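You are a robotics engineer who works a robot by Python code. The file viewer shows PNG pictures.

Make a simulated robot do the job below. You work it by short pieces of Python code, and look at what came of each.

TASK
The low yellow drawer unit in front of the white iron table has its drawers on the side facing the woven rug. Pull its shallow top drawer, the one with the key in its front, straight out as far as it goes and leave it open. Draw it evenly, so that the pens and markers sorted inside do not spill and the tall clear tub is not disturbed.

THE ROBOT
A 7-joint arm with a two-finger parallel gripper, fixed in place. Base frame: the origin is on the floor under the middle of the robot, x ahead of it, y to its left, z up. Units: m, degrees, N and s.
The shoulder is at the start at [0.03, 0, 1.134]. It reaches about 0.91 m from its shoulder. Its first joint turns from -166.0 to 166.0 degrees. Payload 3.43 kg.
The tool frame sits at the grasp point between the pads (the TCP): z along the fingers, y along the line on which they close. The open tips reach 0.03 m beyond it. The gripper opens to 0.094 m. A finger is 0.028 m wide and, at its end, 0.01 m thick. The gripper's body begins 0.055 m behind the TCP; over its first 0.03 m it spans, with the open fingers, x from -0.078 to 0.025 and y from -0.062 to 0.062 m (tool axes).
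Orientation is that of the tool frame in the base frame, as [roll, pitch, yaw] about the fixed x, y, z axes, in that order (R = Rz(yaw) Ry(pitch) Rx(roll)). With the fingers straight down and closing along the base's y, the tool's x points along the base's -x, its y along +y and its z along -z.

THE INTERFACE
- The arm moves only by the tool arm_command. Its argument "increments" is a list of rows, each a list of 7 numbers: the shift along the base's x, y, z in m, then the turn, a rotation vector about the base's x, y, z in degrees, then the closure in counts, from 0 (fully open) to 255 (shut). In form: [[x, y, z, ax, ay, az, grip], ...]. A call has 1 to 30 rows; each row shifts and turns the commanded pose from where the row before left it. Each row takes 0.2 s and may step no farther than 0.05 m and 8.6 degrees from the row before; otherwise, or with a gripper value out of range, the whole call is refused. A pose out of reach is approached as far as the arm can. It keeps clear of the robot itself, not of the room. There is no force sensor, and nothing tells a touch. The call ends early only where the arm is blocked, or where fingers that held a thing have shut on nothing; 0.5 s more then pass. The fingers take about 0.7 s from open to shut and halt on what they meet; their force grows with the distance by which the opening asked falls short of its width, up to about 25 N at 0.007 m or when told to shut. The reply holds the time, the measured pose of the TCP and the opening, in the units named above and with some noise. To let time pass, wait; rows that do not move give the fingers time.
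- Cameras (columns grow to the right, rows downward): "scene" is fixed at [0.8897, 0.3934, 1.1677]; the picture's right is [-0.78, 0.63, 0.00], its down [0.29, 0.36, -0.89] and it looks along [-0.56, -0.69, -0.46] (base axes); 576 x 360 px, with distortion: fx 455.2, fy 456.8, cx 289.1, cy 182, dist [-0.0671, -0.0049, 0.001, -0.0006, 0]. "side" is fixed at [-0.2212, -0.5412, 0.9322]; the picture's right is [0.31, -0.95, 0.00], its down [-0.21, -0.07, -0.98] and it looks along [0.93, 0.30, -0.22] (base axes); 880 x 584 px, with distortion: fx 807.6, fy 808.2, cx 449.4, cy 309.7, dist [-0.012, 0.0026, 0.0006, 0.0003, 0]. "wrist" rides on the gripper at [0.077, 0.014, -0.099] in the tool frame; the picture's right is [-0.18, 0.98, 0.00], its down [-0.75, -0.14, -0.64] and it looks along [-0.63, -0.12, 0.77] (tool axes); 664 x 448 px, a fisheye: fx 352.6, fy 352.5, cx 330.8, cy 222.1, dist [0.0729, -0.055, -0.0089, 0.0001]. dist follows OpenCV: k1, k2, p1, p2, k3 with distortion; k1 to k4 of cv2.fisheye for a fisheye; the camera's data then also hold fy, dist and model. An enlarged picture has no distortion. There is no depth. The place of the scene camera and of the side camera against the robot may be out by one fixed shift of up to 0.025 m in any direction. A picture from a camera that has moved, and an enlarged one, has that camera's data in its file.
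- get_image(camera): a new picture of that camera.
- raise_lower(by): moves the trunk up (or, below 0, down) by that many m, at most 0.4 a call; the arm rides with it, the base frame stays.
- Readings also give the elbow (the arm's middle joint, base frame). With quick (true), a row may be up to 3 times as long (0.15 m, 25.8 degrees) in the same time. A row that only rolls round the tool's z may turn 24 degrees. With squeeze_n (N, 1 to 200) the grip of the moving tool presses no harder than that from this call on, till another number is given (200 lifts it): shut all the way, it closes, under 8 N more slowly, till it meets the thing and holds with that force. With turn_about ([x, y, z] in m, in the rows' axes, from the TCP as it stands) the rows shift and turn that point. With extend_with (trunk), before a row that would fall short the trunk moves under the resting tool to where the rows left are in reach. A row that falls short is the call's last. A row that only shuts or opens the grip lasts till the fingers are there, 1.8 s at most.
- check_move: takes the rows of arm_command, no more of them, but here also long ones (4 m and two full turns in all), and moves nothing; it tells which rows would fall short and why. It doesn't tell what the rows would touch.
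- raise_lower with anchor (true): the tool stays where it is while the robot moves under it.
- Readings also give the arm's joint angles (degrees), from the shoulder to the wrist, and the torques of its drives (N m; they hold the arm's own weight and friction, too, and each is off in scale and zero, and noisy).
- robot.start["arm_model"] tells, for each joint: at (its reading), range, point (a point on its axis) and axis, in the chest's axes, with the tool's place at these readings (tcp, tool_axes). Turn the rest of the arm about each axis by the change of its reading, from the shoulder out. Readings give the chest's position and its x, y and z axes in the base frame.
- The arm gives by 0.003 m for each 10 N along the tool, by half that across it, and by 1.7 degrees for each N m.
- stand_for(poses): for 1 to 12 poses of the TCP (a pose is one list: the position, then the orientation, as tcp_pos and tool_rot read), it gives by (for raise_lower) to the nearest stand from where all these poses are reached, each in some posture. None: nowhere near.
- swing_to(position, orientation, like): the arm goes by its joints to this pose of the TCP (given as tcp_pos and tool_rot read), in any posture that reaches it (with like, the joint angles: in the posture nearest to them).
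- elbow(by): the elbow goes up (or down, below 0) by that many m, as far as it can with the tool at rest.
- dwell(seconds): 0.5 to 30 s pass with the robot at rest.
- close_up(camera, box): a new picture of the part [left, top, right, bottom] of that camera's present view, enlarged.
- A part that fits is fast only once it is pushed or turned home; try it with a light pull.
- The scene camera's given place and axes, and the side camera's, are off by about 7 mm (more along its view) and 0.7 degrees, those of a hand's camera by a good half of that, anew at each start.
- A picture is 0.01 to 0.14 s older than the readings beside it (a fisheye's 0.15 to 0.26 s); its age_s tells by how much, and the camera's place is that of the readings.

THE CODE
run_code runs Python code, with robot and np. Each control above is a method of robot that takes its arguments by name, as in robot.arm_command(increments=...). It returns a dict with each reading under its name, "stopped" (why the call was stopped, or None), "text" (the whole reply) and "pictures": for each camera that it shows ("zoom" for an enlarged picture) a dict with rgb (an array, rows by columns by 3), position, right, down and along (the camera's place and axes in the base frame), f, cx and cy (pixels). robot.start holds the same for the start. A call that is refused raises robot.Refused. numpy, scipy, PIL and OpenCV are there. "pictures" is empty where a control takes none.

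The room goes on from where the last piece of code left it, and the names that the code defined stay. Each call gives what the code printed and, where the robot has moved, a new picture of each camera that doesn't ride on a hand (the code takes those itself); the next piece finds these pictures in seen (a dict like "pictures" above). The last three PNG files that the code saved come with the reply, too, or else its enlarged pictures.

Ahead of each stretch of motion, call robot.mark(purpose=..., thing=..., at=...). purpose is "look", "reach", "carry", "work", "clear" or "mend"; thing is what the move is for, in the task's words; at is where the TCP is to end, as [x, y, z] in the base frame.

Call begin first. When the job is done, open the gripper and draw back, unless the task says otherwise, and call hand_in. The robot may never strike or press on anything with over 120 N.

Request:
begin()

```text
The code runs in /workdir/runs/start0.
clock: 0.0
tcp_pos: [0.4644, -0.2819, 0.8063]
tool_rot: [179.9, 0.0, 180.0]
finger_gap: 0.0938
joint angles: [34.2, 56.8, 2.8, 98.0, -6.4, 24.6, -26.9]
joint torques: [0.28, -16.55, 1.29, -4.68, 0.07, 0.03, 0.09]
elbow: [0.2991, -0.1809, 1.3031]
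trunk travel left (down, up): [-0.144, 0.446]
chest position: [0.0106, -0.0178, 1.1377]
chest axes: [[1.0, 0.0001, -0.0088], [0.0, 0.9999, 0.0149], [0.0088, -0.0149, 0.9999]]
at 0 s; pictures: scene, side
```

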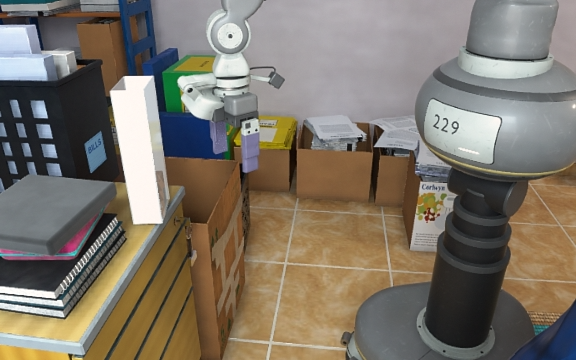

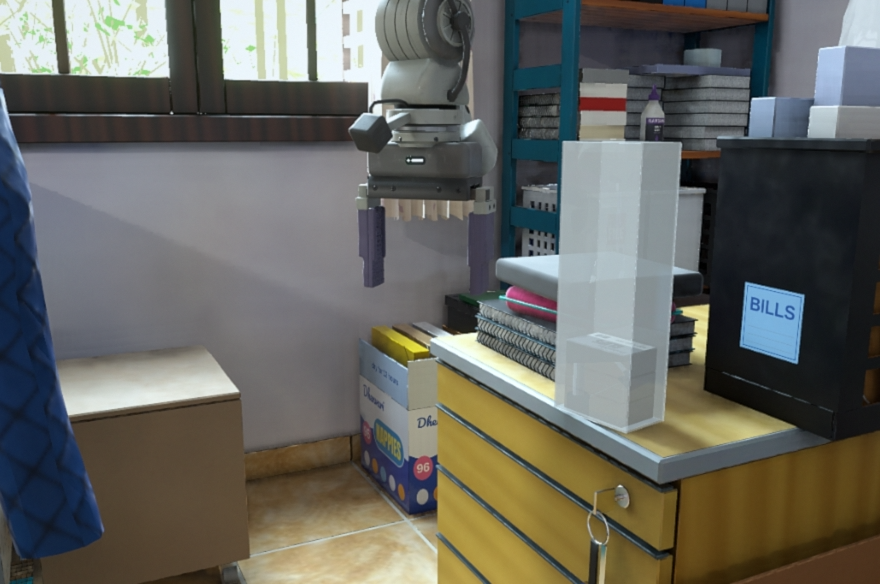

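```python
from PIL import Image
import json
print(robot.start.keys())
print(robot.start['arm_model'])
print(robot.start['text'])
def save(p,n):
    Image.fromarray(p['rgb']).save(n)
r=robot.get_image(camera='wrist'); w0=r['pictures']['wrist']; save(w0,'w0.png')
print({k:v for k,v in w0.items() if k!='rgb'})
r=robot.close_up(camera='side',box=[420,320,760,584]); z1=r['pictures']['zoom']; save(z1,'z1.png')
print({k:v for k,v in z1.items() if k!='rgb'})
r=robot.close_up(camera='scene',box=[40,170,280,360]); z2=r['pictures']['zoom']; save(z2,'z2.png')
print({k:v for k,v in z2.items() if k!='rgb'})
```

```text
dict_keys(['stopped', 'text', 'clock', 'tcp_pos', 'tool_rot', 'finger_gap', 'joint angles', 'joint torques', 'elbow', 'trunk travel left (down, up)', 'chest position', 'chest axes', 'pictures', 'arm_model'])
{'at': [34.25, 56.77, 2.79, 97.98, -6.41, 24.6, -26.87], 'range': [[-164.0, 164.0], [-84.0, 118.0], [-147.0, 147.0], [2.0, 147.0], [-164.0, 164.0], [-115.0, 115.0], [-172.0, 172.0]], 'point': [[0.0215, 0.0144, -0.1686], [0.0201, 0.0169, -0.003], [0.0951, -0.0337, 0.0582], [0.2883, -0.162, 0.1701], [0.3579, -0.2036, 0.0902], [0.4464, -0.2523, -0.1147], [0.4476, -0.2543, -0.1847]], 'axis': [[0.0088, -0.0149, -0.9999], [0.5629, 0.8265, -0.0074], [0.6866, -0.4626, 0.5609], [0.5398, 0.8411, 0.0329], [0.387, -0.2133, -0.8971], [0.453, 0.8914, -0.0165], [0.0176, -0.0274, -0.9995]], 'slides': [False, False, False, False, False, False, False], 'tcp': [0.45, -0.258, -0.3196], 'tool_axes': [[-0.9998, 0.0008, -0.0176], [0.0013, 0.9996, -0.0274], [0.0176, -0.0274, -0.9995]]}
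clock: 0.0
tcp_pos: [0.4644, -0.2819, 0.8063]
tool_rot: [179.9, 0.0, 180.0]
finger_gap: 0.0938
joint angles: [34.2, 56.8, 2.8, 98.0, -6.4, 24.6, -26.9]
joint torques: [0.28, -16.55, 1.29, -4.68, 0.07, 0.03, 0.09]
elbow: [0.2991, -0.1809, 1.3031]
trunk travel left (down, up): [-0.144, 0.446]
chest position: [0.0106, -0.0178, 1.1377]
chest axes: [[1.0, 0.0001, -0.0088], [0.0, 0.9999, 0.0149], [0.0088, -0.0149, 0.9999]]
{'position': array([ 0.388 , -0.2663,  0.9037]), 'right': array([0.1853, 0.9826, 0.0015]), 'down': array([ 0.7538, -0.1432,  0.6413]), 'along': array([ 0.6304, -0.1177, -0.7673]), 'f': 352.6, 'cx': 330.8, 'cy': 222.1, 'fy': 352.5, 'dist': array([ 0.0729, -0.055 , -0.0089,  0.0001]), 'model': 'fisheye', 'age_s': 0.175}
{'position': array([-0.2212, -0.5412,  0.9322]), 'right': array([ 0.3093, -0.951 ,  0.    ]), 'down': array([-0.2051, -0.0667, -0.9765]), 'along': array([ 0.9286,  0.302 , -0.2157]), 'f': 1773.0, 'cx': 130.6, 'cy': -22.7, 'age_s': 0.038}
{'position': array([0.8897, 0.3934, 1.1677]), 'right': array([-0.7776,  0.6287,  0.    ]), 'down': array([ 0.2915,  0.3605, -0.886 ]), 'along': array([-0.5571, -0.689 , -0.4636]), 'f': 835.0, 'cx': 532.1, 'cy': 22.5, 'age_s': 0.025}
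at 0 s; pictures: w0.png, z1.png, z2.png
```

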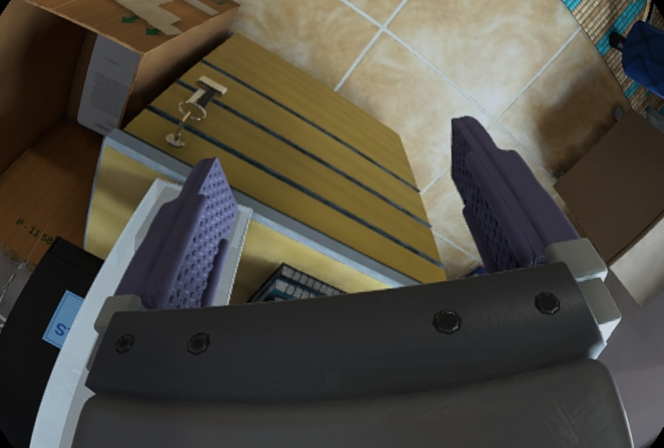

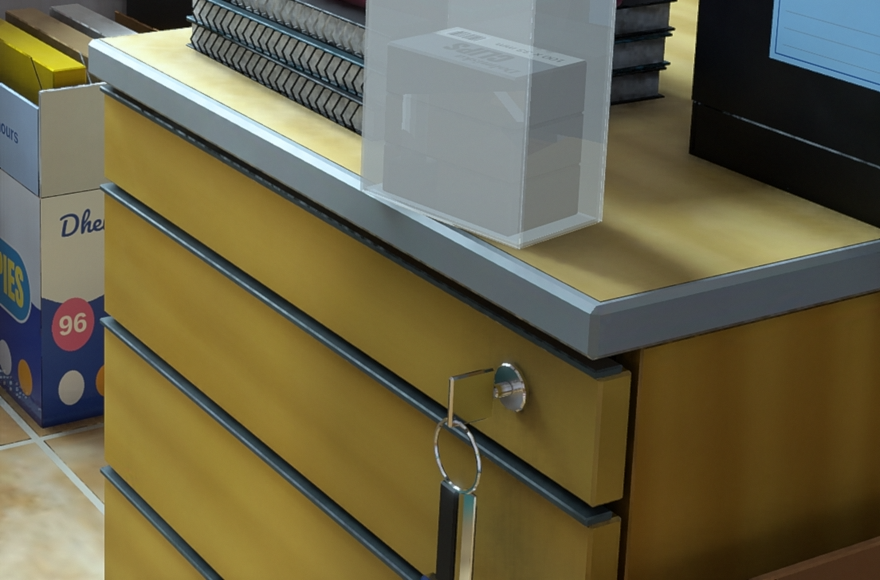

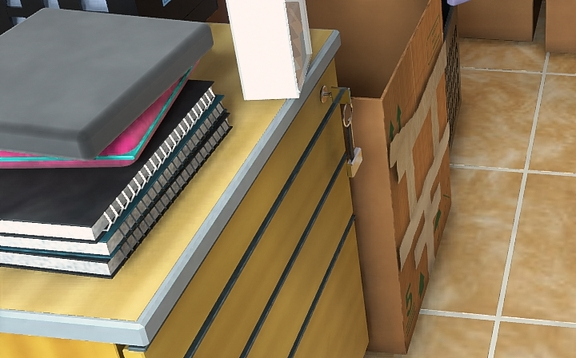

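```python
def cu(cam,box,n,scale=1):
    r=robot.close_up(camera=cam,box=box); z=r['pictures']['zoom']
    im=Image.fromarray(z['rgb'])
    if scale!=1: im=im.resize((int(im.width*scale),int(im.height*scale)),Image.LANCZOS)
    im.save(n)
    print(n,z['rgb'].shape,{k:v for k,v in z.items() if k!='rgb'})
    return z
z3=cu('side',[560,455,710,555],'z3.png')
z4=cu('wrist',[90,50,270,180],'z4.png',1.5)
z5=cu('scene',[140,180,236,260],'z5.png',2)
```

```text
z3.png (580, 880, 3) {'position': array([-0.2212, -0.5412,  0.9322]), 'right': array([ 0.3093, -0.951 ,  0.    ]), 'down': array([-0.2051, -0.0667, -0.9765]), 'along': array([ 0.9286,  0.302 , -0.2157]), 'f': 4675.4, 'cx': -635.7, 'cy': -840.6, 'age_s': 0.038}
z4.png (664, 664, 3) {'position': array([ 0.388 , -0.2663,  0.9037]), 'right': array([0.1853, 0.9826, 0.0015]), 'down': array([ 0.7538, -0.1432,  0.6413]), 'along': array([ 0.6304, -0.1177, -0.7673]), 'f': 947.2, 'cx': 828.9, 'cy': 685.2, 'age_s': 0.175}
z5.png (358, 576, 3) {'position': array([0.8897, 0.3934, 1.1677]), 'right': array([-0.7776,  0.6287,  0.    ]), 'down': array([ 0.2915,  0.3605, -0.886 ]), 'along': array([-0.5571, -0.689 , -0.4636]), 'f': 2029.7, 'cx': 741.7, 'cy': 9.0, 'age_s': 0.025}
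at 0 s; pictures: z3.png, z4.png, z5.png
```

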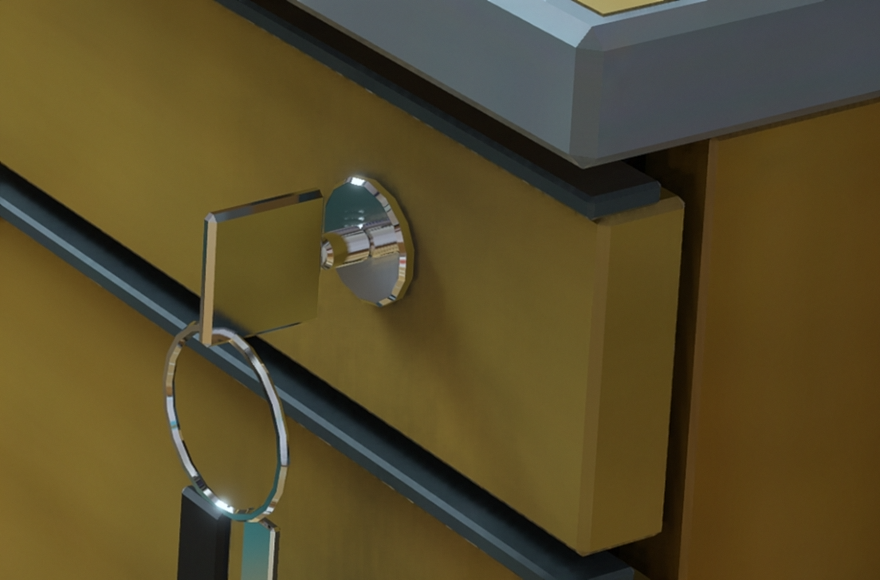

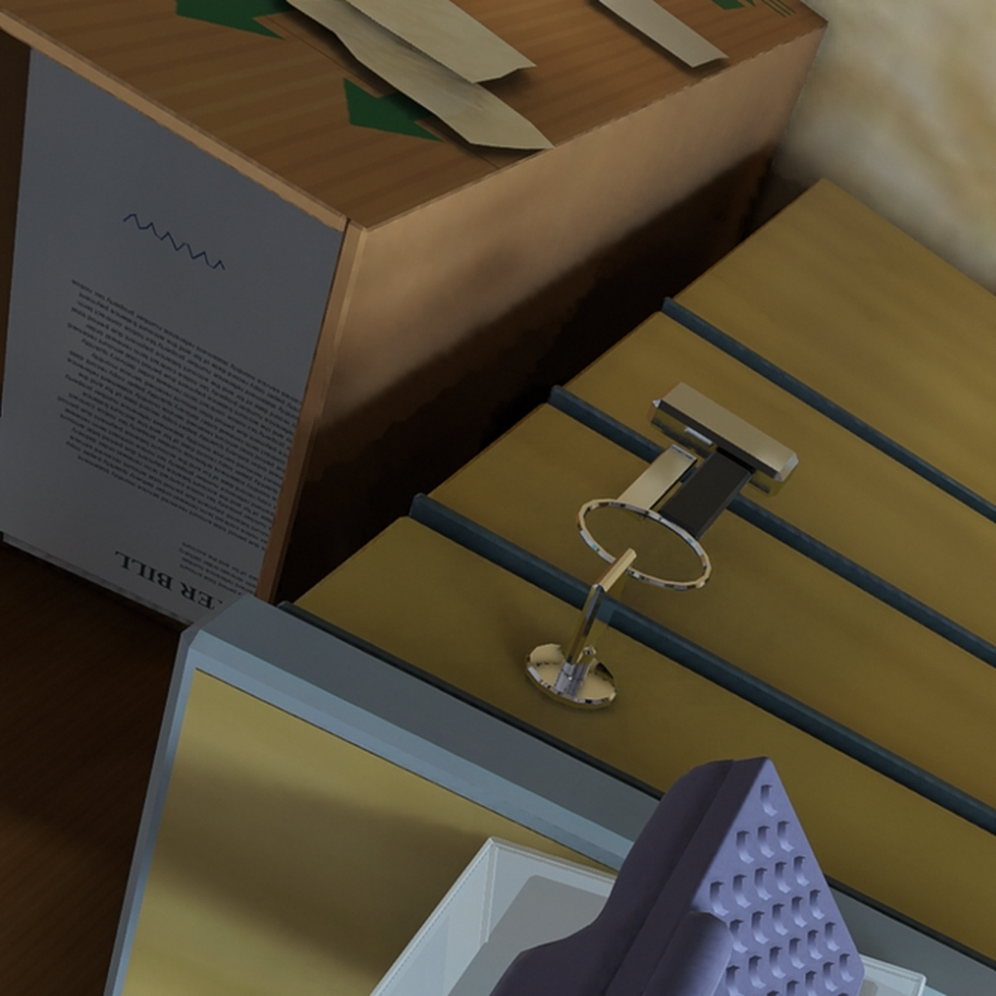

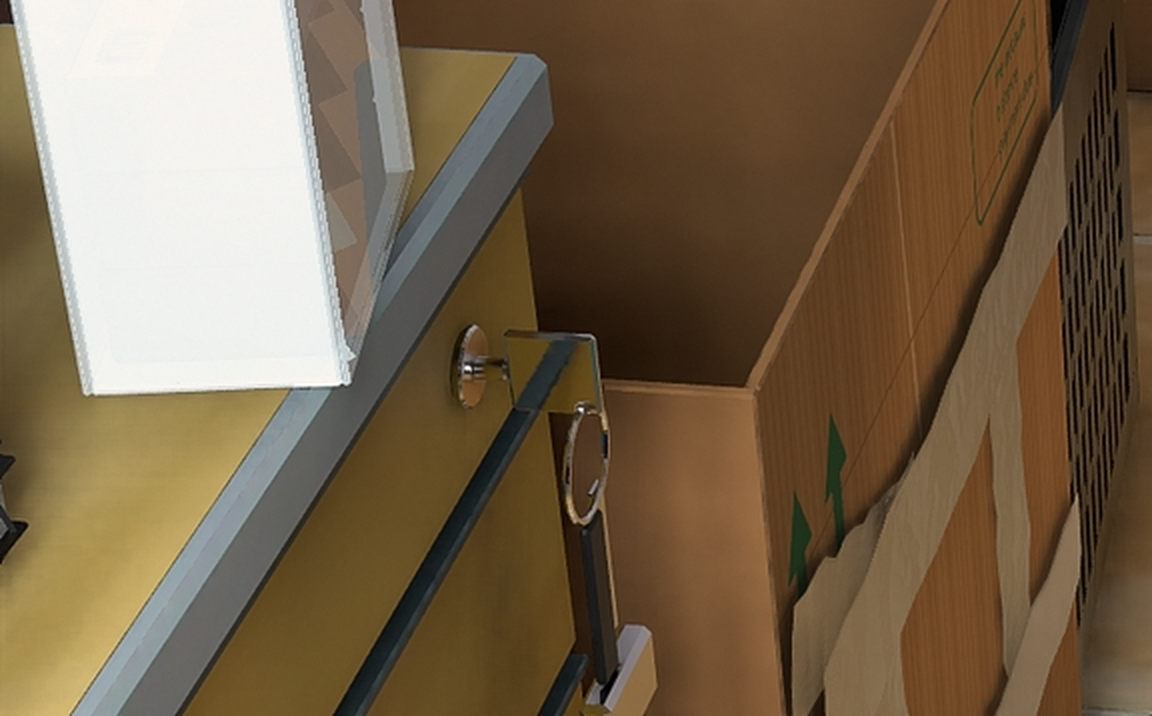

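```python
import cv2
np.set_printoptions(precision=4,suppress=True)
def ray(p,u,v):
    if 'dist' in p and p.get('model')=='fisheye':
        K=np.array([[p['f'],0,p['cx']],[0,p['fy'],p['cy']],[0,0,1]])
        x,y=cv2.fisheye.undistortPoints(np.array([[[u,v]]],float),K,np.array(p['dist'],float))[0,0]
    elif 'dist' in p:
        K=np.array([[p['f'],0,p['cx']],[0,p['fy'],p['cy']],[0,0,1]])
        x,y=cv2.undistortPoints(np.array([[[u,v]]],float),K,np.array(p['dist'],float))[0,0]
    else:
        x,y=(u-p['cx'])/p['f'],(v-p['cy'])/p['f']
    d=np.array(p['along'])+x*np.array(p['right'])+y*np.array(p['down'])
    return np.array(p['position']),d/np.linalg.norm(d)
def tri(*rays):
    A=np.zeros((3,3));b=np.zeros(3)
    for o,d in rays:
        M=np.eye(3)-np.outer(d,d);A+=M;b+=M@o
    X=np.linalg.solve(A,b)
    return X,[round(float(np.linalg.norm(np.cross(X-o,d))),4) for o,d in rays]
def onz(r,z):
    o,d=r; return o+d*(z-o[2])/d[2]
F={'lock':[(385,240),(570,683),(472,367)],
'bow_out_top':[(210,215),(597,587),(594,337)],
'bow_out_bot':[(205,345),(632,552),(601,412)],
'bow_in_top':[(322,190),(570,660),(505,332)],
'topcorner':[(603,15),(197,668),(517,56)]}
for k,(a,b,c) in F.items():
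    ra,rb,rc=ray(z3,*a),ray(z4,b[0]/1.5,b[1]/1.5),ray(z5,c[0]/2,c[1]/2)
    print(k,tri(ra,rb,rc),'\n   side+wrist',tri(ra,rb),'side+scene',tri(ra,rc))
z6=cu('side',[415,320,565,420],'z6.png')
z7=cu('wrist',[340,190,500,310],'z7.png',1.5)
z8=cu('scene',[40,290,152,360],'z8.png',2)
```

```text
lock (array([ 0.5227, -0.4738,  0.5826]), [0.0062, 0.0158, 0.0099]) 
   side+wrist (array([ 0.5204, -0.471 ,  0.5792]), [0.0109, 0.0109]) side+scene (array([ 0.5256, -0.4804,  0.5865]), [0.002, 0.002])
bow_out_top (array([ 0.4976, -0.4483,  0.595 ]), [0.0055, 0.0158, 0.0106]) 
   side+wrist (array([ 0.4939, -0.445 ,  0.5925]), [0.0106, 0.0106]) side+scene (array([ 0.5015, -0.4545,  0.5985]), [0.0027, 0.0027])
bow_out_bot (array([ 0.4982, -0.4481,  0.572 ]), [0.0054, 0.0157, 0.0106]) 
   side+wrist (array([ 0.4947, -0.4448,  0.5693]), [0.0105, 0.0105]) side+scene (array([ 0.5019, -0.4546,  0.5752]), [0.0028, 0.0028])
bow_in_top (array([ 0.5142, -0.4647,  0.5941]), [0.0055, 0.0169, 0.0116]) 
   side+wrist (array([ 0.5102, -0.461 ,  0.5914]), [0.0111, 0.0111]) side+scene (array([ 0.5185, -0.471 ,  0.5982]), [0.0031, 0.0031])
topcorner (array([ 0.482 , -0.5105,  0.6444]), [0.0042, 0.0163, 0.0122]) 
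   side+wrist (array([ 0.4791, -0.507 ,  0.6402]), [0.0102, 0.0102]) side+scene (array([ 0.4853, -0.5161,  0.6495]), [0.0041, 0.0041])
z6.png (580, 880, 3) {'position': array([-0.2212, -0.5412,  0.9322]), 'right': array([ 0.3093, -0.951 ,  0.    ]), 'down': array([-0.2051, -0.0667, -0.9765]), 'along': array([ 0.9286,  0.302 , -0.2157]), 'f': 4687.4, 'cx': 204.1, 'cy': -59.7, 'age_s': 0.038}
z7.png (664, 664, 3) {'position': array([ 0.388 , -0.2663,  0.9037]), 'right': array([0.1853, 0.9826, 0.0015]), 'down': array([ 0.7538, -0.1432,  0.6413]), 'along': array([ 0.6304, -0.1177, -0.7673]), 'f': 1336.5, 'cx': -34.8, 'cy': 215.4, 'age_s': 0.175}
z8.png (358, 576, 3) {'position': array([0.8897, 0.3934, 1.1677]), 'right': array([-0.7776,  0.6287,  0.    ]), 'down': array([ 0.2915,  0.3605, -0.886 ]), 'along': array([-0.5571, -0.689 , -0.4636]), 'f': 2189.5, 'cx': 1239.3, 'cy': -522.2, 'age_s': 0.025}
at 0 s; pictures: z6.png, z7.png, z8.png
```

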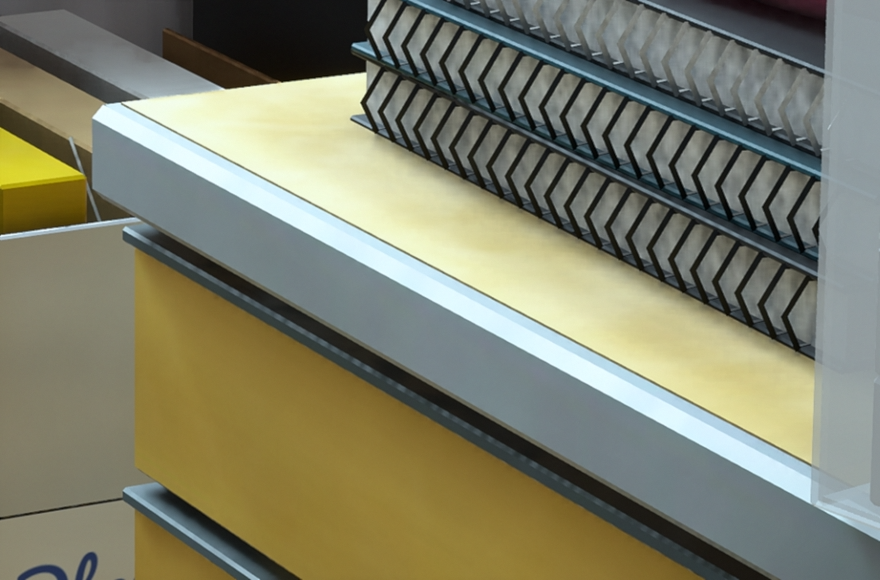

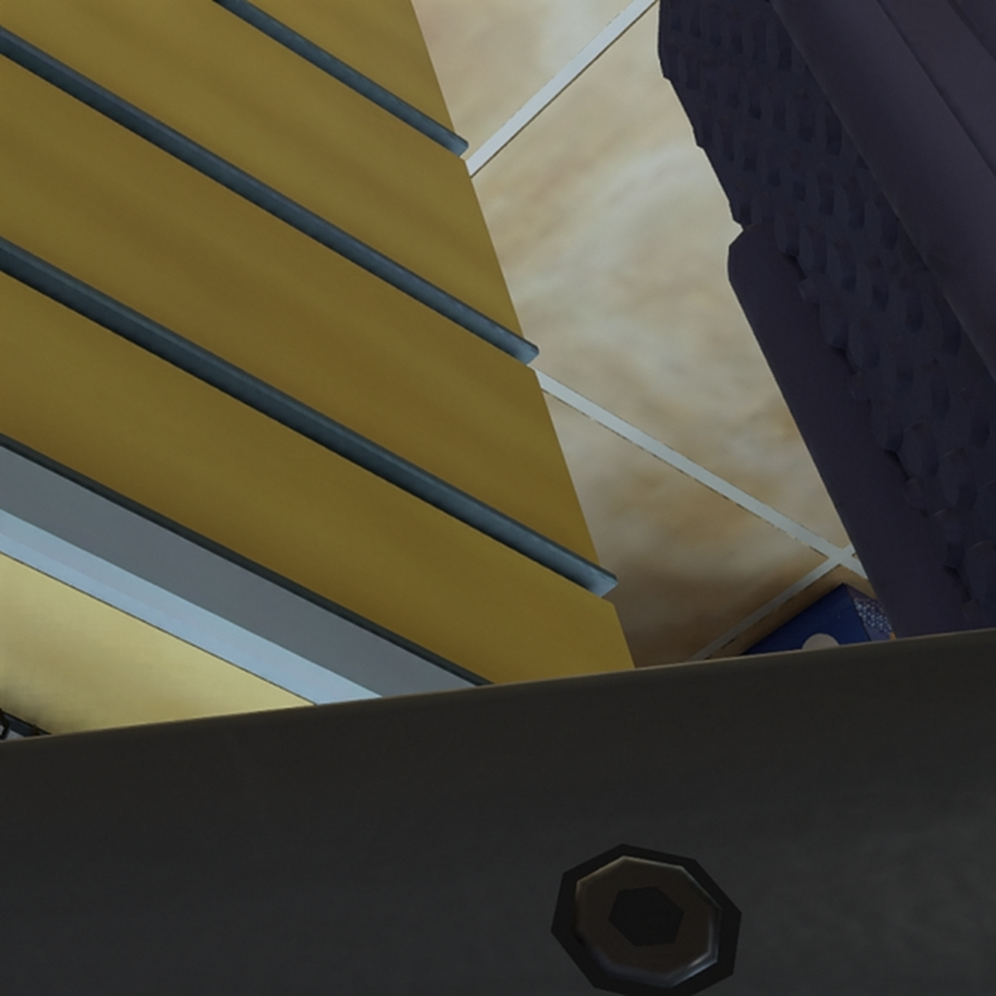

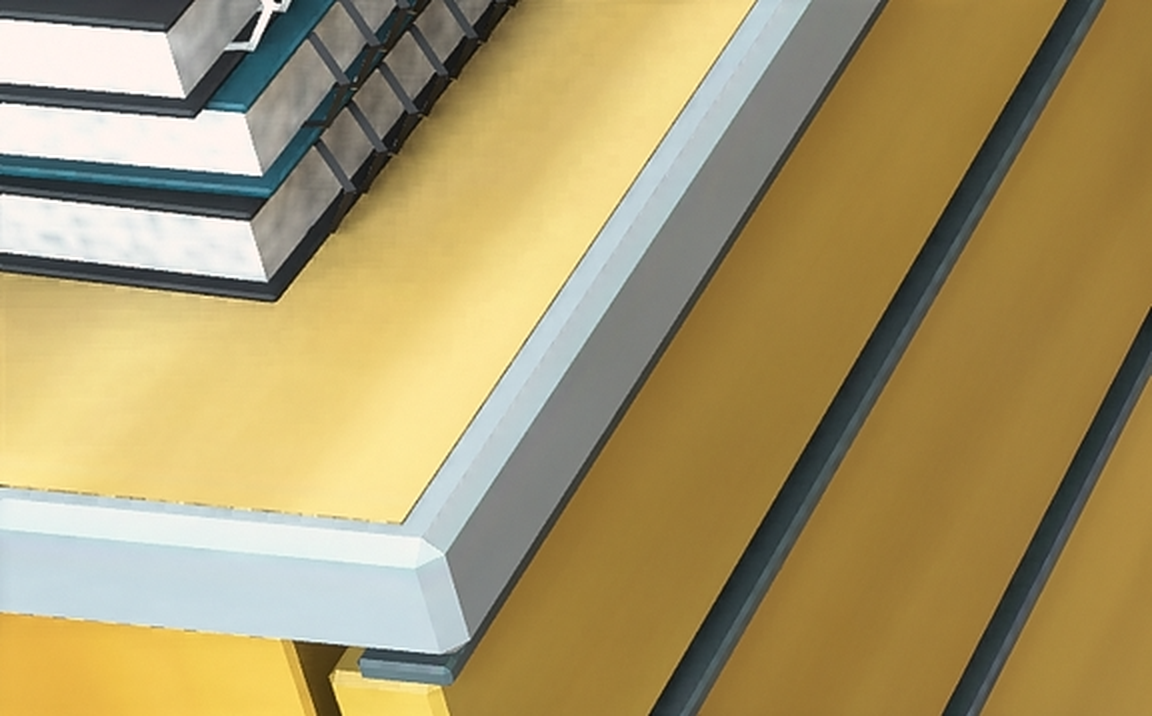

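```python
z9=cu('side',[335,175,525,302],'z9.png')
z10=cu('scene',[170,95,305,180],'z10.png',2)
def proj(p,X):
    d=np.array(X)-p['position']; x,y,z=d@p['right'],d@p['down'],d@p['along']
    if 'dist' in p:
        K=np.array([[p['f'],0,p['cx']],[0,p['fy'],p['cy']],[0,0,1]])
        if p.get('model')=='fisheye':
            return cv2.fisheye.projectPoints(np.array([[[x,y,z]]]),np.zeros(3),np.zeros(3),K,np.array(p['dist'],float))[0][0,0]
        return cv2.projectPoints(np.array([[[x,y,z]]]),np.zeros(3),np.zeros(3),K,np.array(p['dist'],float))[0][0,0]
    return np.array([p['cx']+p['f']*x/z,p['cy']+p['f']*y/z])
T=np.array(robot.start['tcp_pos'])
for s in (1,-1):
    X=T+[0,s*0.047,-0.03]
    print(s,proj(z9,X),proj(z10,X)*2,proj(w0,X))
print(tri(ray(z6,122,102),ray(z8,403/2,523/2)))
z11=cu('wrist',[130,90,530,330],'z11.png',1.5)
```

```text
z9.png (580, 880, 3) {'position': array([-0.2212, -0.5412,  0.9322]), 'right': array([ 0.3093, -0.951 ,  0.    ]), 'down': array([-0.2051, -0.0667, -0.9765]), 'along': array([ 0.9286,  0.302 , -0.2157]), 'f': 3689.3, 'cx': 528.7, 'cy': 615.4, 'age_s': 0.038}
z10.png (358, 576, 3) {'position': array([0.8897, 0.3934, 1.1677]), 'right': array([-0.7776,  0.6287,  0.    ]), 'down': array([ 0.2915,  0.3605, -0.886 ]), 'along': array([-0.5571, -0.689 , -0.4636]), 'f': 1910.4, 'cx': 506.0, 'cy': 366.5, 'age_s': 0.025}
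1 [145.4662 572.787 ] [723.4093 716.4082] [438.0307 153.6752]
-1 [579.7339 602.6369] [497.3196 576.2406] [224.3619 188.2003]
(array([ 0.8331, -0.1781,  0.6461]), [0.0012, 0.0012])
z11.png (664, 664, 3) {'position': array([ 0.388 , -0.2663,  0.9037]), 'right': array([0.1853, 0.9826, 0.0015]), 'down': array([ 0.7538, -0.1432,  0.6413]), 'along': array([ 0.6304, -0.1177, -0.7673]), 'f': 506.4, 'cx': 333.6, 'cy': 353.4, 'age_s': 0.175}
at 0 s; pictures: z9.png, z10.png, z11.png
```

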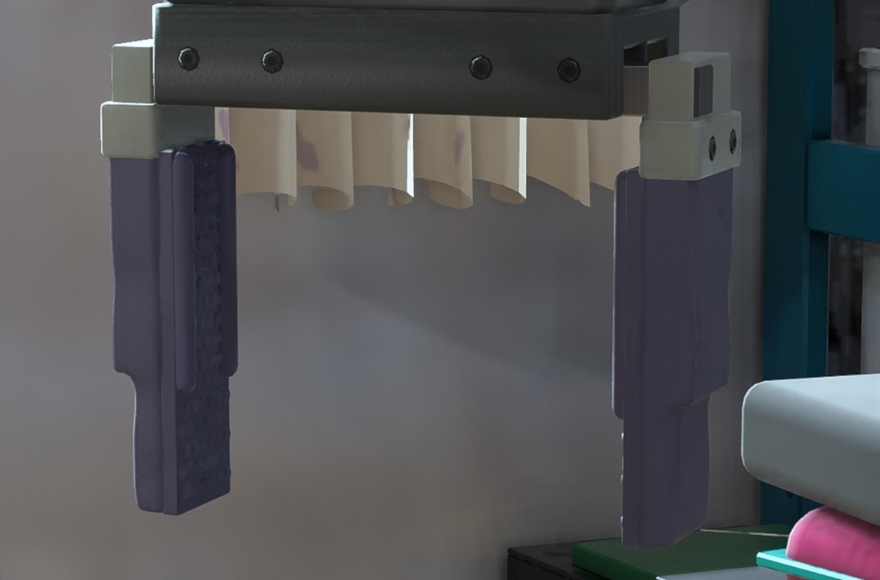

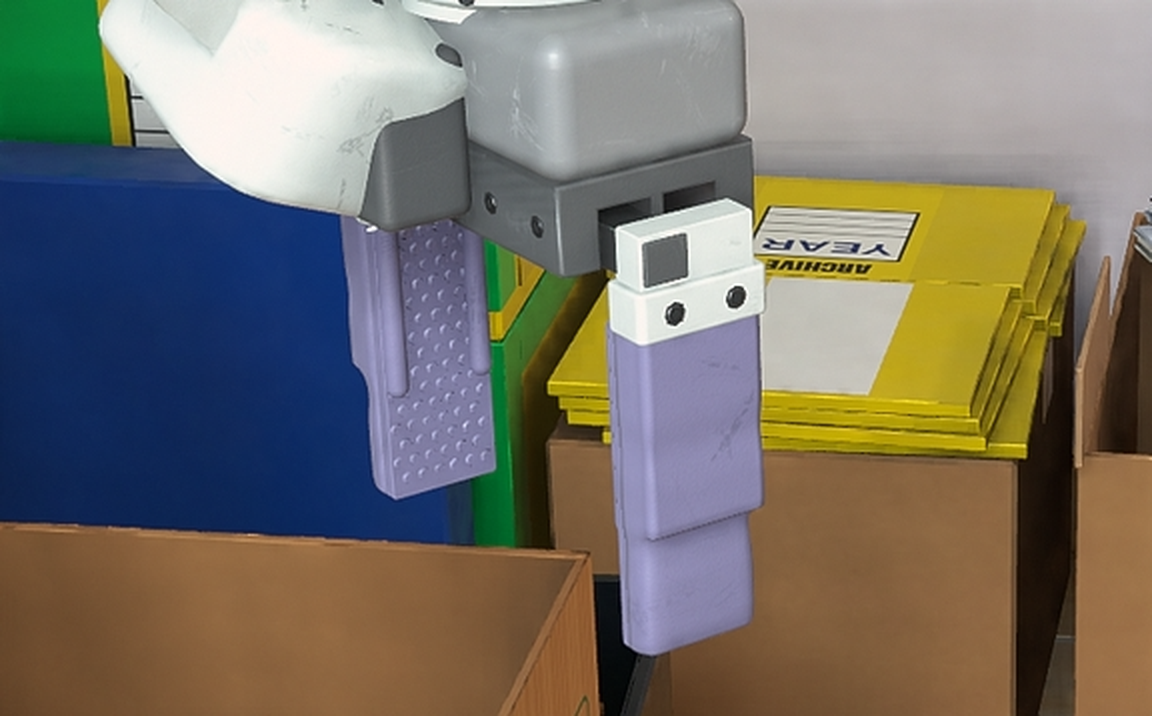

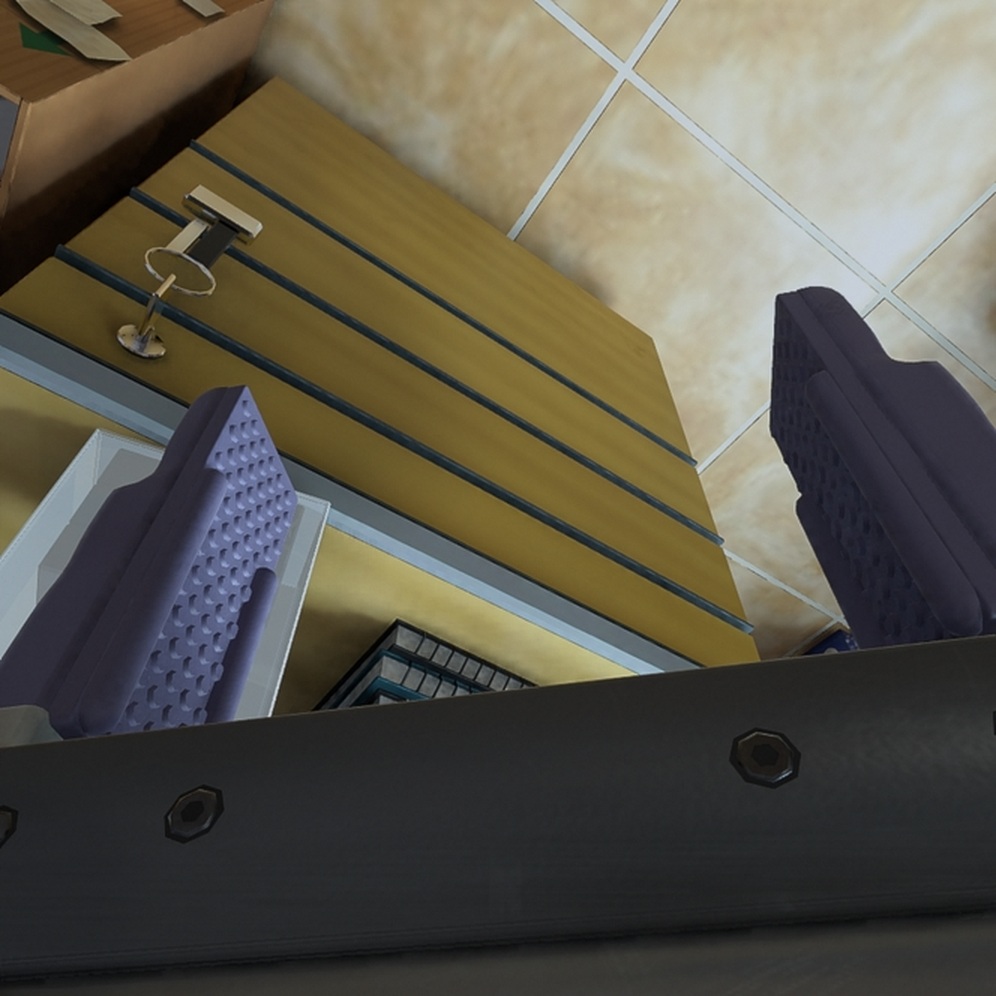

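```python
from scipy.spatial.transform import Rotation as Rot
from scipy.optimize import least_squares
sc0=robot.start['pictures']['scene']; sd0=robot.start['pictures']['side']
for uv in [(625,71),(886,293)]:
    X=onz(ray(z11,uv[0]/1.5,uv[1]/1.5),0); print(X,proj(sc0,X),proj(sd0,X))
X=onz(ray(z7,840/1.5,558/1.5),0); print(X,proj(sc0,X),proj(sd0,X),proj(z1,X))
R0=Rot.from_euler('xyz',robot.start['tool_rot'],degrees=True).as_matrix()
for p in (z4,z7,z11,w0): p['cam']='wrist'; p['R']=R0
for p in (z1,z3,z6,z9,sd0): p['cam']='side'
for p in (z2,z5,z8,z10,sc0): p['cam']='scene'
obs=[]
def add(n,p,u,v,s=1,sig=1.5): obs.append((n,p,(u+.5)/s-.5,(v+.5)/s-.5,sig))
for k,(a,b,c) in F.items():
    add(k,z3,*a,sig=4);add(k,z4,*b,1.5,sig=2 if k not in('bow_in_top',) else 6);add(k,z5,*c,2,sig=2)
add('farcorner',z6,122,102,sig=3);add('farcorner',z8,403,523,2)
add('s2far',z6,124,492,sig=4);add('s2far',z7,616,580,1.5,2)
add('s2near',z1,590,519,sig=3);add('s2near',z4,418,497,1.5,2)
add('s3near',z4,553,388,1.5,2);add('s3near',z5,587,657,2,2)
add('s3far',z1,101,321,sig=2);add('s3far',z7,538,350,1.5,2)
add('s4far',z1,101,470,sig=2);add('s4far',z7,467,145,1.5,2)
add('box',z4,355,225,1.5,4);add('box',z5,755,390,2,3)
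add('floor',z7,840,558,1.5,2);add('floor',z1,35,438,sig=2)
add('f+-',z9,180,514,sig=3);add('f++',z9,229,492,sig=3);add('f+-',z11,777,295,1.5,2);add('f++',z11,772,432,1.5,3)
add('f-+',z10,395,499,2);add('f--',z10,495,471,2);add('f--',z11,246,386,1.5,2);add('f-+',z11,297,497,1.5,3);add('f--',z9,622,544,sig=4);add('f++',z10,624,642,2,3)
def corr(p,c):
    q=dict(p)
    if p['cam']=='wrist':
        dt=p['R']@c[15:18]; dr=Rot.from_rotvec(p['R']@c[18:21]).as_matrix()
    elif p['cam']=='side':
        dt=c[0:3]+c[3:6]; dr=Rot.from_rotvec(c[6:9]).as_matrix()
    else:
        dt=c[0:3]+c[9:12]; dr=Rot.from_rotvec(c[12:15]).as_matrix()
    q['position']=p['position']+dt
    for k in('right','down','along'): q[k]=dr@p[k]
    return q
def solve(verbose=True):
    names=sorted({o[0] for o in obs if o[0][:2] not in('f+','f-')})
    X0=np.array([tri(*[ray(p,u,v) for n,p,u,v,s in obs if n==k])[0] for k in names])
    sg=np.r_[[.014]*3,[.006]*3,[.009]*3,[.006]*3,[.009]*3,[.003]*3,[.005]*3,.002,.001,.001]
    def res(x):
        c=x[:24];P=dict(zip(names,x[24:].reshape(-1,3)))
        for sy in '+-':
            for sx in '+-':
                P['f'+sy+sx]=T+np.array([float(sx+'1')*(.0125+c[21]),float(sy+'1')*(.047+c[22]),-.03+c[23]])
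        r=[c/sg]
        for n,p,u,v,s in obs: r.append((proj(corr(p,c),P[n])-[u,v])/s)
        r.append([P['floor'][2]/.002,(P['topcorner'][2]-P['farcorner'][2])/.0005,(P['s2near'][2]-P['s2far'][2])/.001,(P['s3near'][2]-P['s3far'][2])/.001])
        r.append((P['s2far']-P['s4far'])[:2]/.001)
        return np.concatenate(r)
    s=least_squares(res,np.r_[np.zeros(24),X0.ravel()],x_scale=.01)
    cov=np.linalg.inv(s.jac.T@s.jac); sd=np.sqrt(np.diag(cov))
    P=dict(zip(names,s.x[24:].reshape(-1,3)))
    if verbose:
        print('cost',s.cost,'\n',s.x[:24].reshape(-1,3))
        for i,k in enumerate(names): print(k,P[k],sd[24+3*i:27+3*i])
        rr=s.fun[24:24+2*len(obs)].reshape(-1,2)
        print([(o[0],o[1]['cam'],r_.round(1).tolist()) for o,r_ in zip(obs,rr) if abs(r_).max()>1.5])
    return s.x[:24],P
C,P=solve()
for a,b in [('topcorner','farcorner'),('s2near','s2far'),('s3near','s3far'),('lock','bow_out_top')]:
    d=P[b]-P[a]; print(a,b,np.linalg.norm(d[:2]),np.degrees(np.arctan2(d[1],d[0])))
```

```text
[ 0.5486 -0.1645  0.    ] [255.0963 474.0005] [355.7586 878.1256]
[0.8453 0.1317 0.    ] [218.5242 684.9621] [270.3516 683.6122]
[1.4351 0.1295 0.    ] [266.8291 223.1336] [397.248  528.4896] [ 15.9927 457.492 ]
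cost 9.873328580635484 
 [[-0.0117  0.0041 -0.0132]
 [-0.0032  0.0009  0.0033]
 [-0.0011  0.0023  0.0036]
 [ 0.0011 -0.0002 -0.0058]
 [ 0.0063 -0.0011  0.0018]
 [-0.0027 -0.0042  0.0025]
 [ 0.0025 -0.0029 -0.0015]
 [ 0.001   0.0007  0.0004]]
bow_in_top [ 0.5133 -0.4607  0.579 ] [0.0013 0.0016 0.0018]
bow_out_bot [ 0.4968 -0.4444  0.5559] [0.0011 0.0015 0.0019]
bow_out_top [ 0.4961 -0.4444  0.5796] [0.0011 0.0015 0.0018]
box [ 0.4233 -0.5007  0.5041] [0.0016 0.0033 0.0038]
farcorner [ 0.8252 -0.1656  0.6301] [0.0026 0.0018 0.0016]
floor [ 1.4387  0.1248 -0.    ] [0.0083 0.0053 0.002 ]
lock [ 0.5217 -0.4701  0.5673] [0.0012 0.0017 0.0019]
s2far [ 0.8212 -0.1667  0.5296] [0.0032 0.0018 0.0022]
s2near [ 0.4814 -0.5065  0.5295] [0.0014 0.0021 0.0022]
s3far [ 0.8225 -0.1662  0.4327] [0.0034 0.002  0.0031]
s3near [ 0.4816 -0.5073  0.4326] [0.0016 0.0026 0.0031]
s4far [ 0.8212 -0.1666  0.3238] [0.0033 0.002  0.0036]
topcorner [ 0.4803 -0.5062  0.6302] [0.001  0.0018 0.0016]
[('lock', 'scene', [-1.6, -0.2])]
topcorner farcorner 0.48474901171212176 44.64677057037207
s2near s2far 0.4805211985993664 44.99526305558395
s3near s3far 0.4822001458827175 45.02115501871753
lock bow_out_top 0.03632155073859806 134.796950758702
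at 0 s; pictures: none, as the robot has not moved
```

```python
z12=cu('side',[470,120,790,450],'z12.png'); z12['cam']='side'
z13=cu('scene',[90,0,330,150],'z13.png',2); z13['cam']='scene'
z14=cu('side',[270,0,600,220],'z14.png'); z14['cam']='side'
```

```text
z12.png (580, 880, 3) {'position': array([-0.2212, -0.5412,  0.9322]), 'right': array([ 0.3093, -0.951 ,  0.    ]), 'down': array([-0.2051, -0.0667, -0.9765]), 'along': array([ 0.9286,  0.302 , -0.2157]), 'f': 1417.6, 'cx': 122.1, 'cy': 333.8, 'age_s': 0.038}
z13.png (358, 576, 3) {'position': array([0.8897, 0.3934, 1.1677]), 'right': array([-0.7776,  0.6287,  0.    ]), 'down': array([ 0.2915,  0.3605, -0.886 ]), 'along': array([-0.5571, -0.689 , -0.4636]), 'f': 1056.2, 'cx': 476.7, 'cy': 432.3, 'age_s': 0.025}
z14.png (580, 880, 3) {'position': array([-0.2212, -0.5412,  0.9322]), 'right': array([ 0.3093, -0.951 ,  0.    ]), 'down': array([-0.2051, -0.0667, -0.9765]), 'along': array([ 0.9286,  0.302 , -0.2157]), 'f': 2122.8, 'cx': 478.0, 'cy': 816.0, 'age_s': 0.038}
at 0 s; pictures: z12.png, z13.png, z14.png
```

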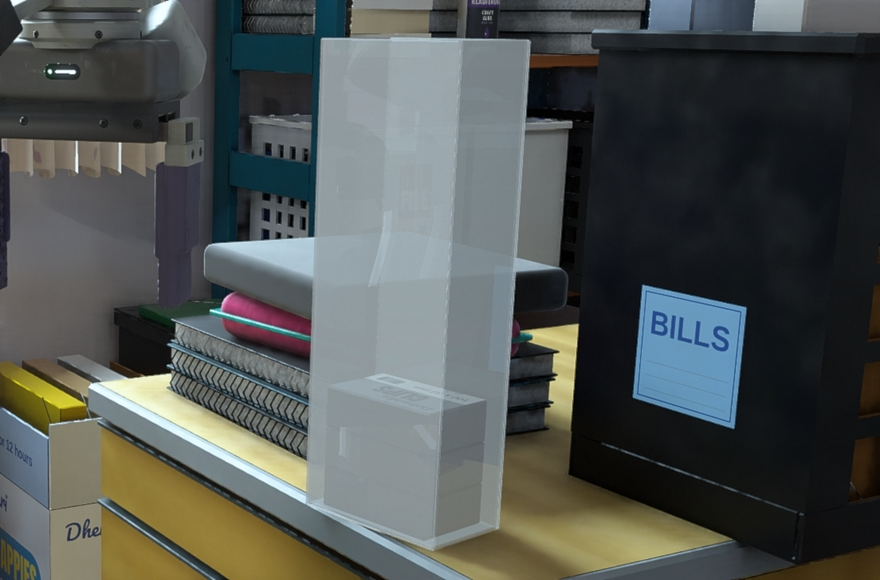

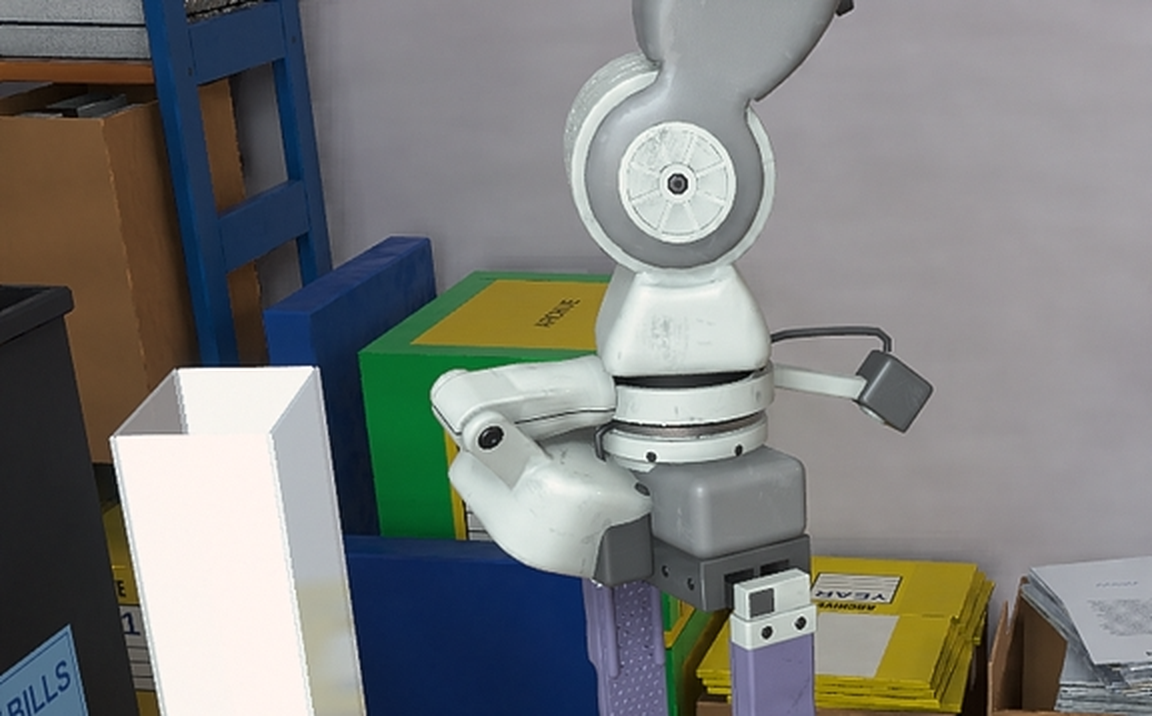

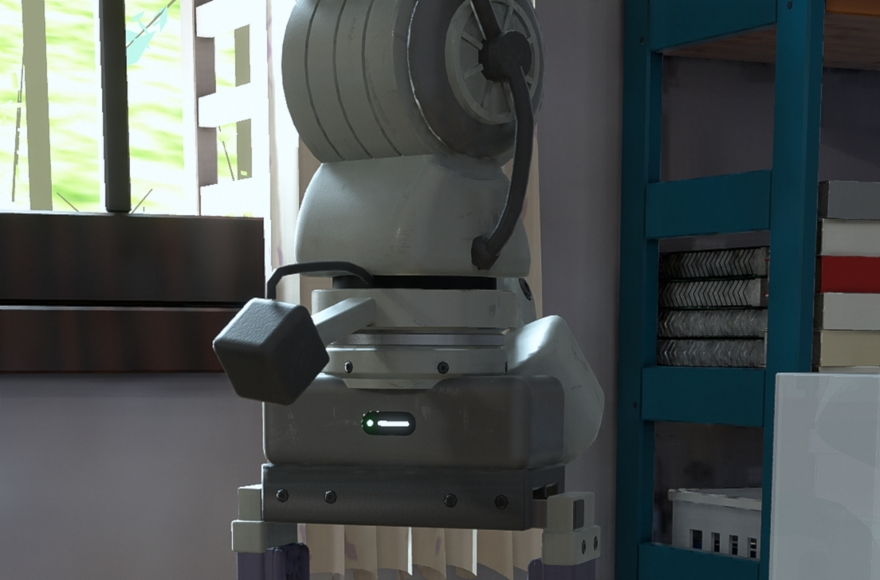

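```python
n=np.array([-1,1,0])/2**.5; t=np.array([1,1,0])/2**.5; up=np.array([0,0,1.])
K=(P['bow_in_top']+P['bow_out_bot'])/2; print('K',K)
def loc(X): d=np.array(X)-K; return np.array([d@n,d@t,X[2]])
def R_(p,u,v,s=1): return ray(corr(p,C),u/s,v/s)
for nm,a,b in [('front far top',(320,39),(272,433)),('front near top',(462,39),(319,367)),('back near top',(531,40),(175,368))]:
    X,e=tri(R_(z12,*a),R_(z13,*b,2)); print(nm,X,loc(X),e)
for nm,a,b in [('front far bot',(305,501),(349,385)),('front near bot',(433,550),(413,172))]:
    X,e=tri(R_(z12,*a),R_(z5,*b,2)); print(nm,X,loc(X),e)
for k in P: print(k,loc(P[k]))
def ony(r,y): o,d=r; return o+d*(y-o[1])/d[1]
for uv in [(432,390),(450,470),(520,565),(600,580),(935,388),(905,432),(565,130)]:
    print(uv,[ (ony(R_(z13,*uv,2),T[1]+dy)-T) for dy in (-.04,0,.04)])
def ori(a,flip=False):
    # a: degrees below horizontal
    a=np.radians(a); z=-n*np.cos(a)-up*np.sin(a); y=-t if flip else t; x=np.cross(y,z)
    return Rot.from_matrix(np.c_[x,y,z])
def eul(R): return R.as_euler('xyz',degrees=True)
for flip in (False,True):
  for a in (15,25,35,45,55):
    out=[]
    for L in (0,.2,.3,.4):
        poses=[list(K+n*s)+list(eul(ori(a,flip))) for s in np.linspace(0,L,5)+.015]
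        r=robot.stand_for(poses=poses); out.append(r['text'][:70])
    print(flip,a,out)
```

```text
K [ 0.505  -0.4525  0.5675]
front far top [ 0.5833 -0.3859  0.9119] [-0.0082  0.1024  0.9119] [0.002, 0.002]
front near top [ 0.5273 -0.4696  0.9122] [-0.0278  0.0037  0.9122] [0.001, 0.001]
back near top [ 0.5772 -0.502   0.9121] [-0.086   0.016   0.9121] [0.002, 0.002]
front far bot [ 0.5859 -0.3839  0.6316] [-0.0087  0.1057  0.6316] [0.0003, 0.0003]
front near bot [ 0.5297 -0.4674  0.6305] [-0.028   0.0069  0.6305] [0.0003, 0.0003]
bow_in_top [-0.0116  0.0001  0.579 ]
bow_out_bot [ 0.0116 -0.0001  0.5559]
bow_out_top [ 0.0121 -0.0006  0.5796]
box [ 0.0237 -0.0918  0.5041]
farcorner [-0.0235  0.4293  0.6301]
floor [-0.252   1.0685 -0.    ]
lock [-0.0242 -0.0007  0.5673]
s2far [-0.0215  0.4256  0.5296]
s2near [-0.0214 -0.0549  0.5295]
s3far [-0.022   0.4269  0.4327]
s3near [-0.0222 -0.0553  0.4326]
s4far [-0.0215  0.4257  0.3238]
topcorner [-0.0205 -0.0554  0.6302]
(432, 390) [array([ 0.0811, -0.04  ,  0.1317]), array([0.0997, 0.    , 0.1434]), array([0.1182, 0.04  , 0.1552])]
(450, 470) [array([ 0.0775, -0.04  ,  0.1007]), array([ 0.0963, -0.    ,  0.1141]), array([0.1151, 0.04  , 0.1276])]
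(520, 565) [array([ 0.0525, -0.04  ,  0.0574]), array([0.0727, 0.    , 0.0733]), array([0.0928, 0.04  , 0.0892])]
(600, 580) [array([ 0.0178, -0.04  ,  0.0433]), array([ 0.0398, -0.    ,  0.0599]), array([0.0619, 0.04  , 0.0765])]
(935, 388) [array([-0.1553, -0.04  ,  0.0927]), array([-0.1236,  0.    ,  0.1066]), array([-0.0919,  0.04  ,  0.1205])]
(905, 432) [array([-0.1385, -0.04  ,  0.076 ]), array([-0.1077,  0.    ,  0.0908]), array([-0.0769,  0.04  ,  0.1056])]
(565, 130) [array([ 0.0174, -0.04  ,  0.2172]), array([0.0395, 0.    , 0.2242]), array([0.0616, 0.04  , 0.2312])]
False 15 ['by: -0.1', 'by: -0.1', 'by: -0.1', 'by: None']
False 25 ['by: -0.1', 'by: -0.1', 'by: 0.0', 'by: None']
False 35 ['by: -0.1', 'by: -0.1', 'by: 0.0', 'by: None']
False 45 ['by: -0.1', 'by: -0.1', 'by: -0.1', 'by: None']
False 55 ['by: -0.1', 'by: -0.1', 'by: -0.1', 'by: None']
True 15 ['by: -0.1', 'by: -0.1', 'by: -0.1', 'by: None']
True 25 ['by: -0.1', 'by: -0.1', 'by: 0.0', 'by: None']
True 35 ['by: -0.1', 'by: -0.1', 'by: 0.0', 'by: None']
True 45 ['by: -0.1', 'by: -0.1', 'by: -0.1', 'by: None']
True 55 ['by: -0.1', 'by: -0.1', 'by: -0.1', 'by: None']
at 0 s; pictures: scene, side
```

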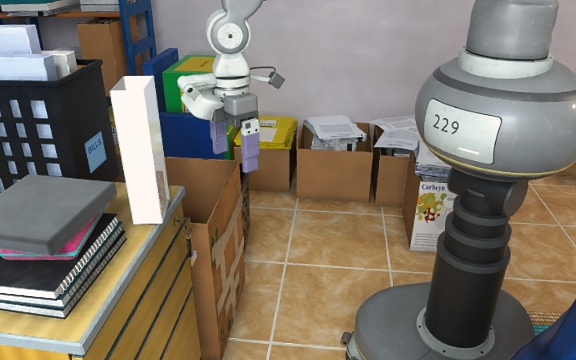

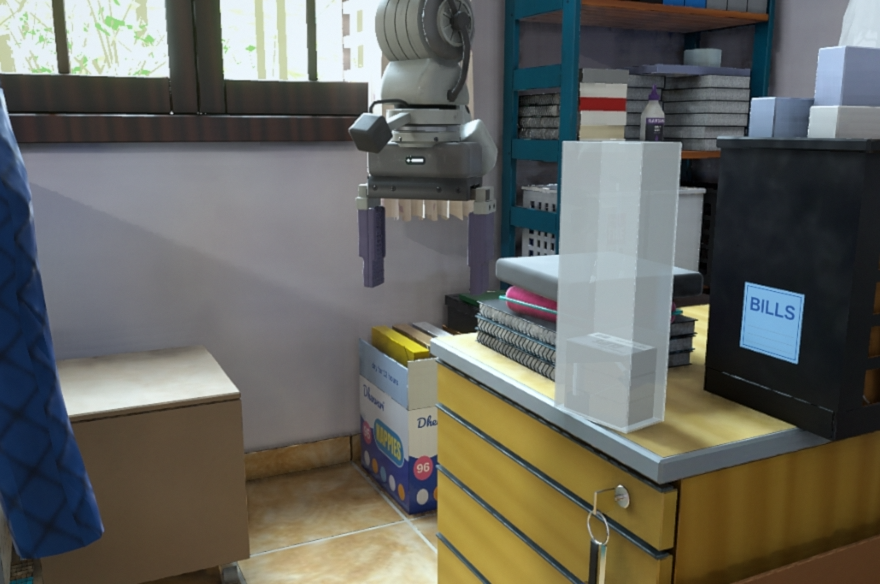

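```python
def grasp(a,flip=False):
    R=ori(a,flip); return K-0.008*n-0.03*R.as_matrix()[:,2],R
Rs=Rot.from_matrix(R0)
for a in (25,30,35,40,45,50):
    G,R=grasp(a); out=[]
    for L in (0,.25,.3,.32,.34,.36,.38,.4):
        r=robot.stand_for(poses=[list(G+n*s)+list(eul(R)) for s in np.linspace(0,L,5)])
        r2=robot.stand_for(poses=[list(G+n*L)+list(eul(R))])
        out.append((L,r['text'][4:],r2['text'][4:]))
    print(a,out)
for a in (25,35,45):
    G,R=grasp(a)
    pre=G+n*.06
    rv=(R*Rs.inv()).as_rotvec(degrees=True)
    rows=[list(pre-T)+list(rv)+[150],list(G-pre)+[0,0,0,150]]+[list(n*.02)+[0,0,0,255]]*22
    print(a,robot.check_move(increments=rows)['text'])
```

```text
25 [(0, '-0.1', '-0.1'), (0.25, '-0.1', '0.0'), (0.3, '0.0', '0.0'), (0.32, '0.0', '0.0'), (0.34, '0.0', '0.0'), (0.36, 'None', 'None'), (0.38, 'None', 'None'), (0.4, 'None', 'None')]
30 [(0, '-0.1', '-0.1'), (0.25, '-0.1', '0.0'), (0.3, '0.0', '0.0'), (0.32, '0.0', '0.0'), (0.34, '0.0', '0.0'), (0.36, '0.0', '0.0'), (0.38, 'None', 'None'), (0.4, 'None', 'None')]
35 [(0, '-0.1', '-0.1'), (0.25, '-0.1', '0.0'), (0.3, '0.0', '0.0'), (0.32, '0.0', '0.0'), (0.34, '0.0', '0.0'), (0.36, '0.0', '0.0'), (0.38, 'None', 'None'), (0.4, 'None', 'None')]
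40 [(0, '-0.1', '-0.1'), (0.25, '-0.1', '0.0'), (0.3, '0.0', '0.0'), (0.32, '0.0', '0.0'), (0.34, '0.0', '0.0'), (0.36, 'None', 'None'), (0.38, 'None', 'None'), (0.4, 'None', 'None')]
45 [(0, '-0.1', '-0.1'), (0.25, '-0.1', '0.0'), (0.3, '0.0', '0.0'), (0.32, '0.0', '0.0'), (0.34, '0.0', '0.0'), (0.36, 'None', 'None'), (0.38, 'None', 'None'), (0.4, 'None', 'None')]
50 [(0, '-0.1', '-0.1'), (0.25, '-0.1', '0.0'), (0.3, '-0.1', '0.0'), (0.32, '0.0', '0.0'), (0.34, '0.0', '0.0'), (0.36, 'None', '0.1'), (0.38, 'None', '0.1'), (0.4, 'None', 'None')]
25 would fall short: row 20, 21, 22, 23, 24 (row 20: the arm would meet the robot's body; short by 0.005 m and 0.0 degrees; no clear posture reaches the last pose from here; it does with the tool turned by [-9.0, 9.0, -27.0] degrees about the base axes; with extend_with the robot looks for a place from which the rows are in reach)
35 would fall short: row 21, 22, 23, 24 (row 21: the arm would meet the robot's body; short by 0.022 m and 0.0 degrees; no clear posture reaches the last pose from here; it does with the tool turned by [-12.0, 12.0, -25.0] degrees about the base axes; with extend_with the robot looks for a place from which the rows are in reach)
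45 would fall short: row 20, 21, 22, 23, 24 (row 20: the arm would meet the robot's body; short by 0.009 m and 0.0 degrees; no clear posture reaches the last pose from here; it does with the tool turned by [-15.0, 15.0, -21.0] degrees about the base axes; with extend_with the robot looks for a place from which the rows are in reach)
at 0 s; pictures: scene, side
```

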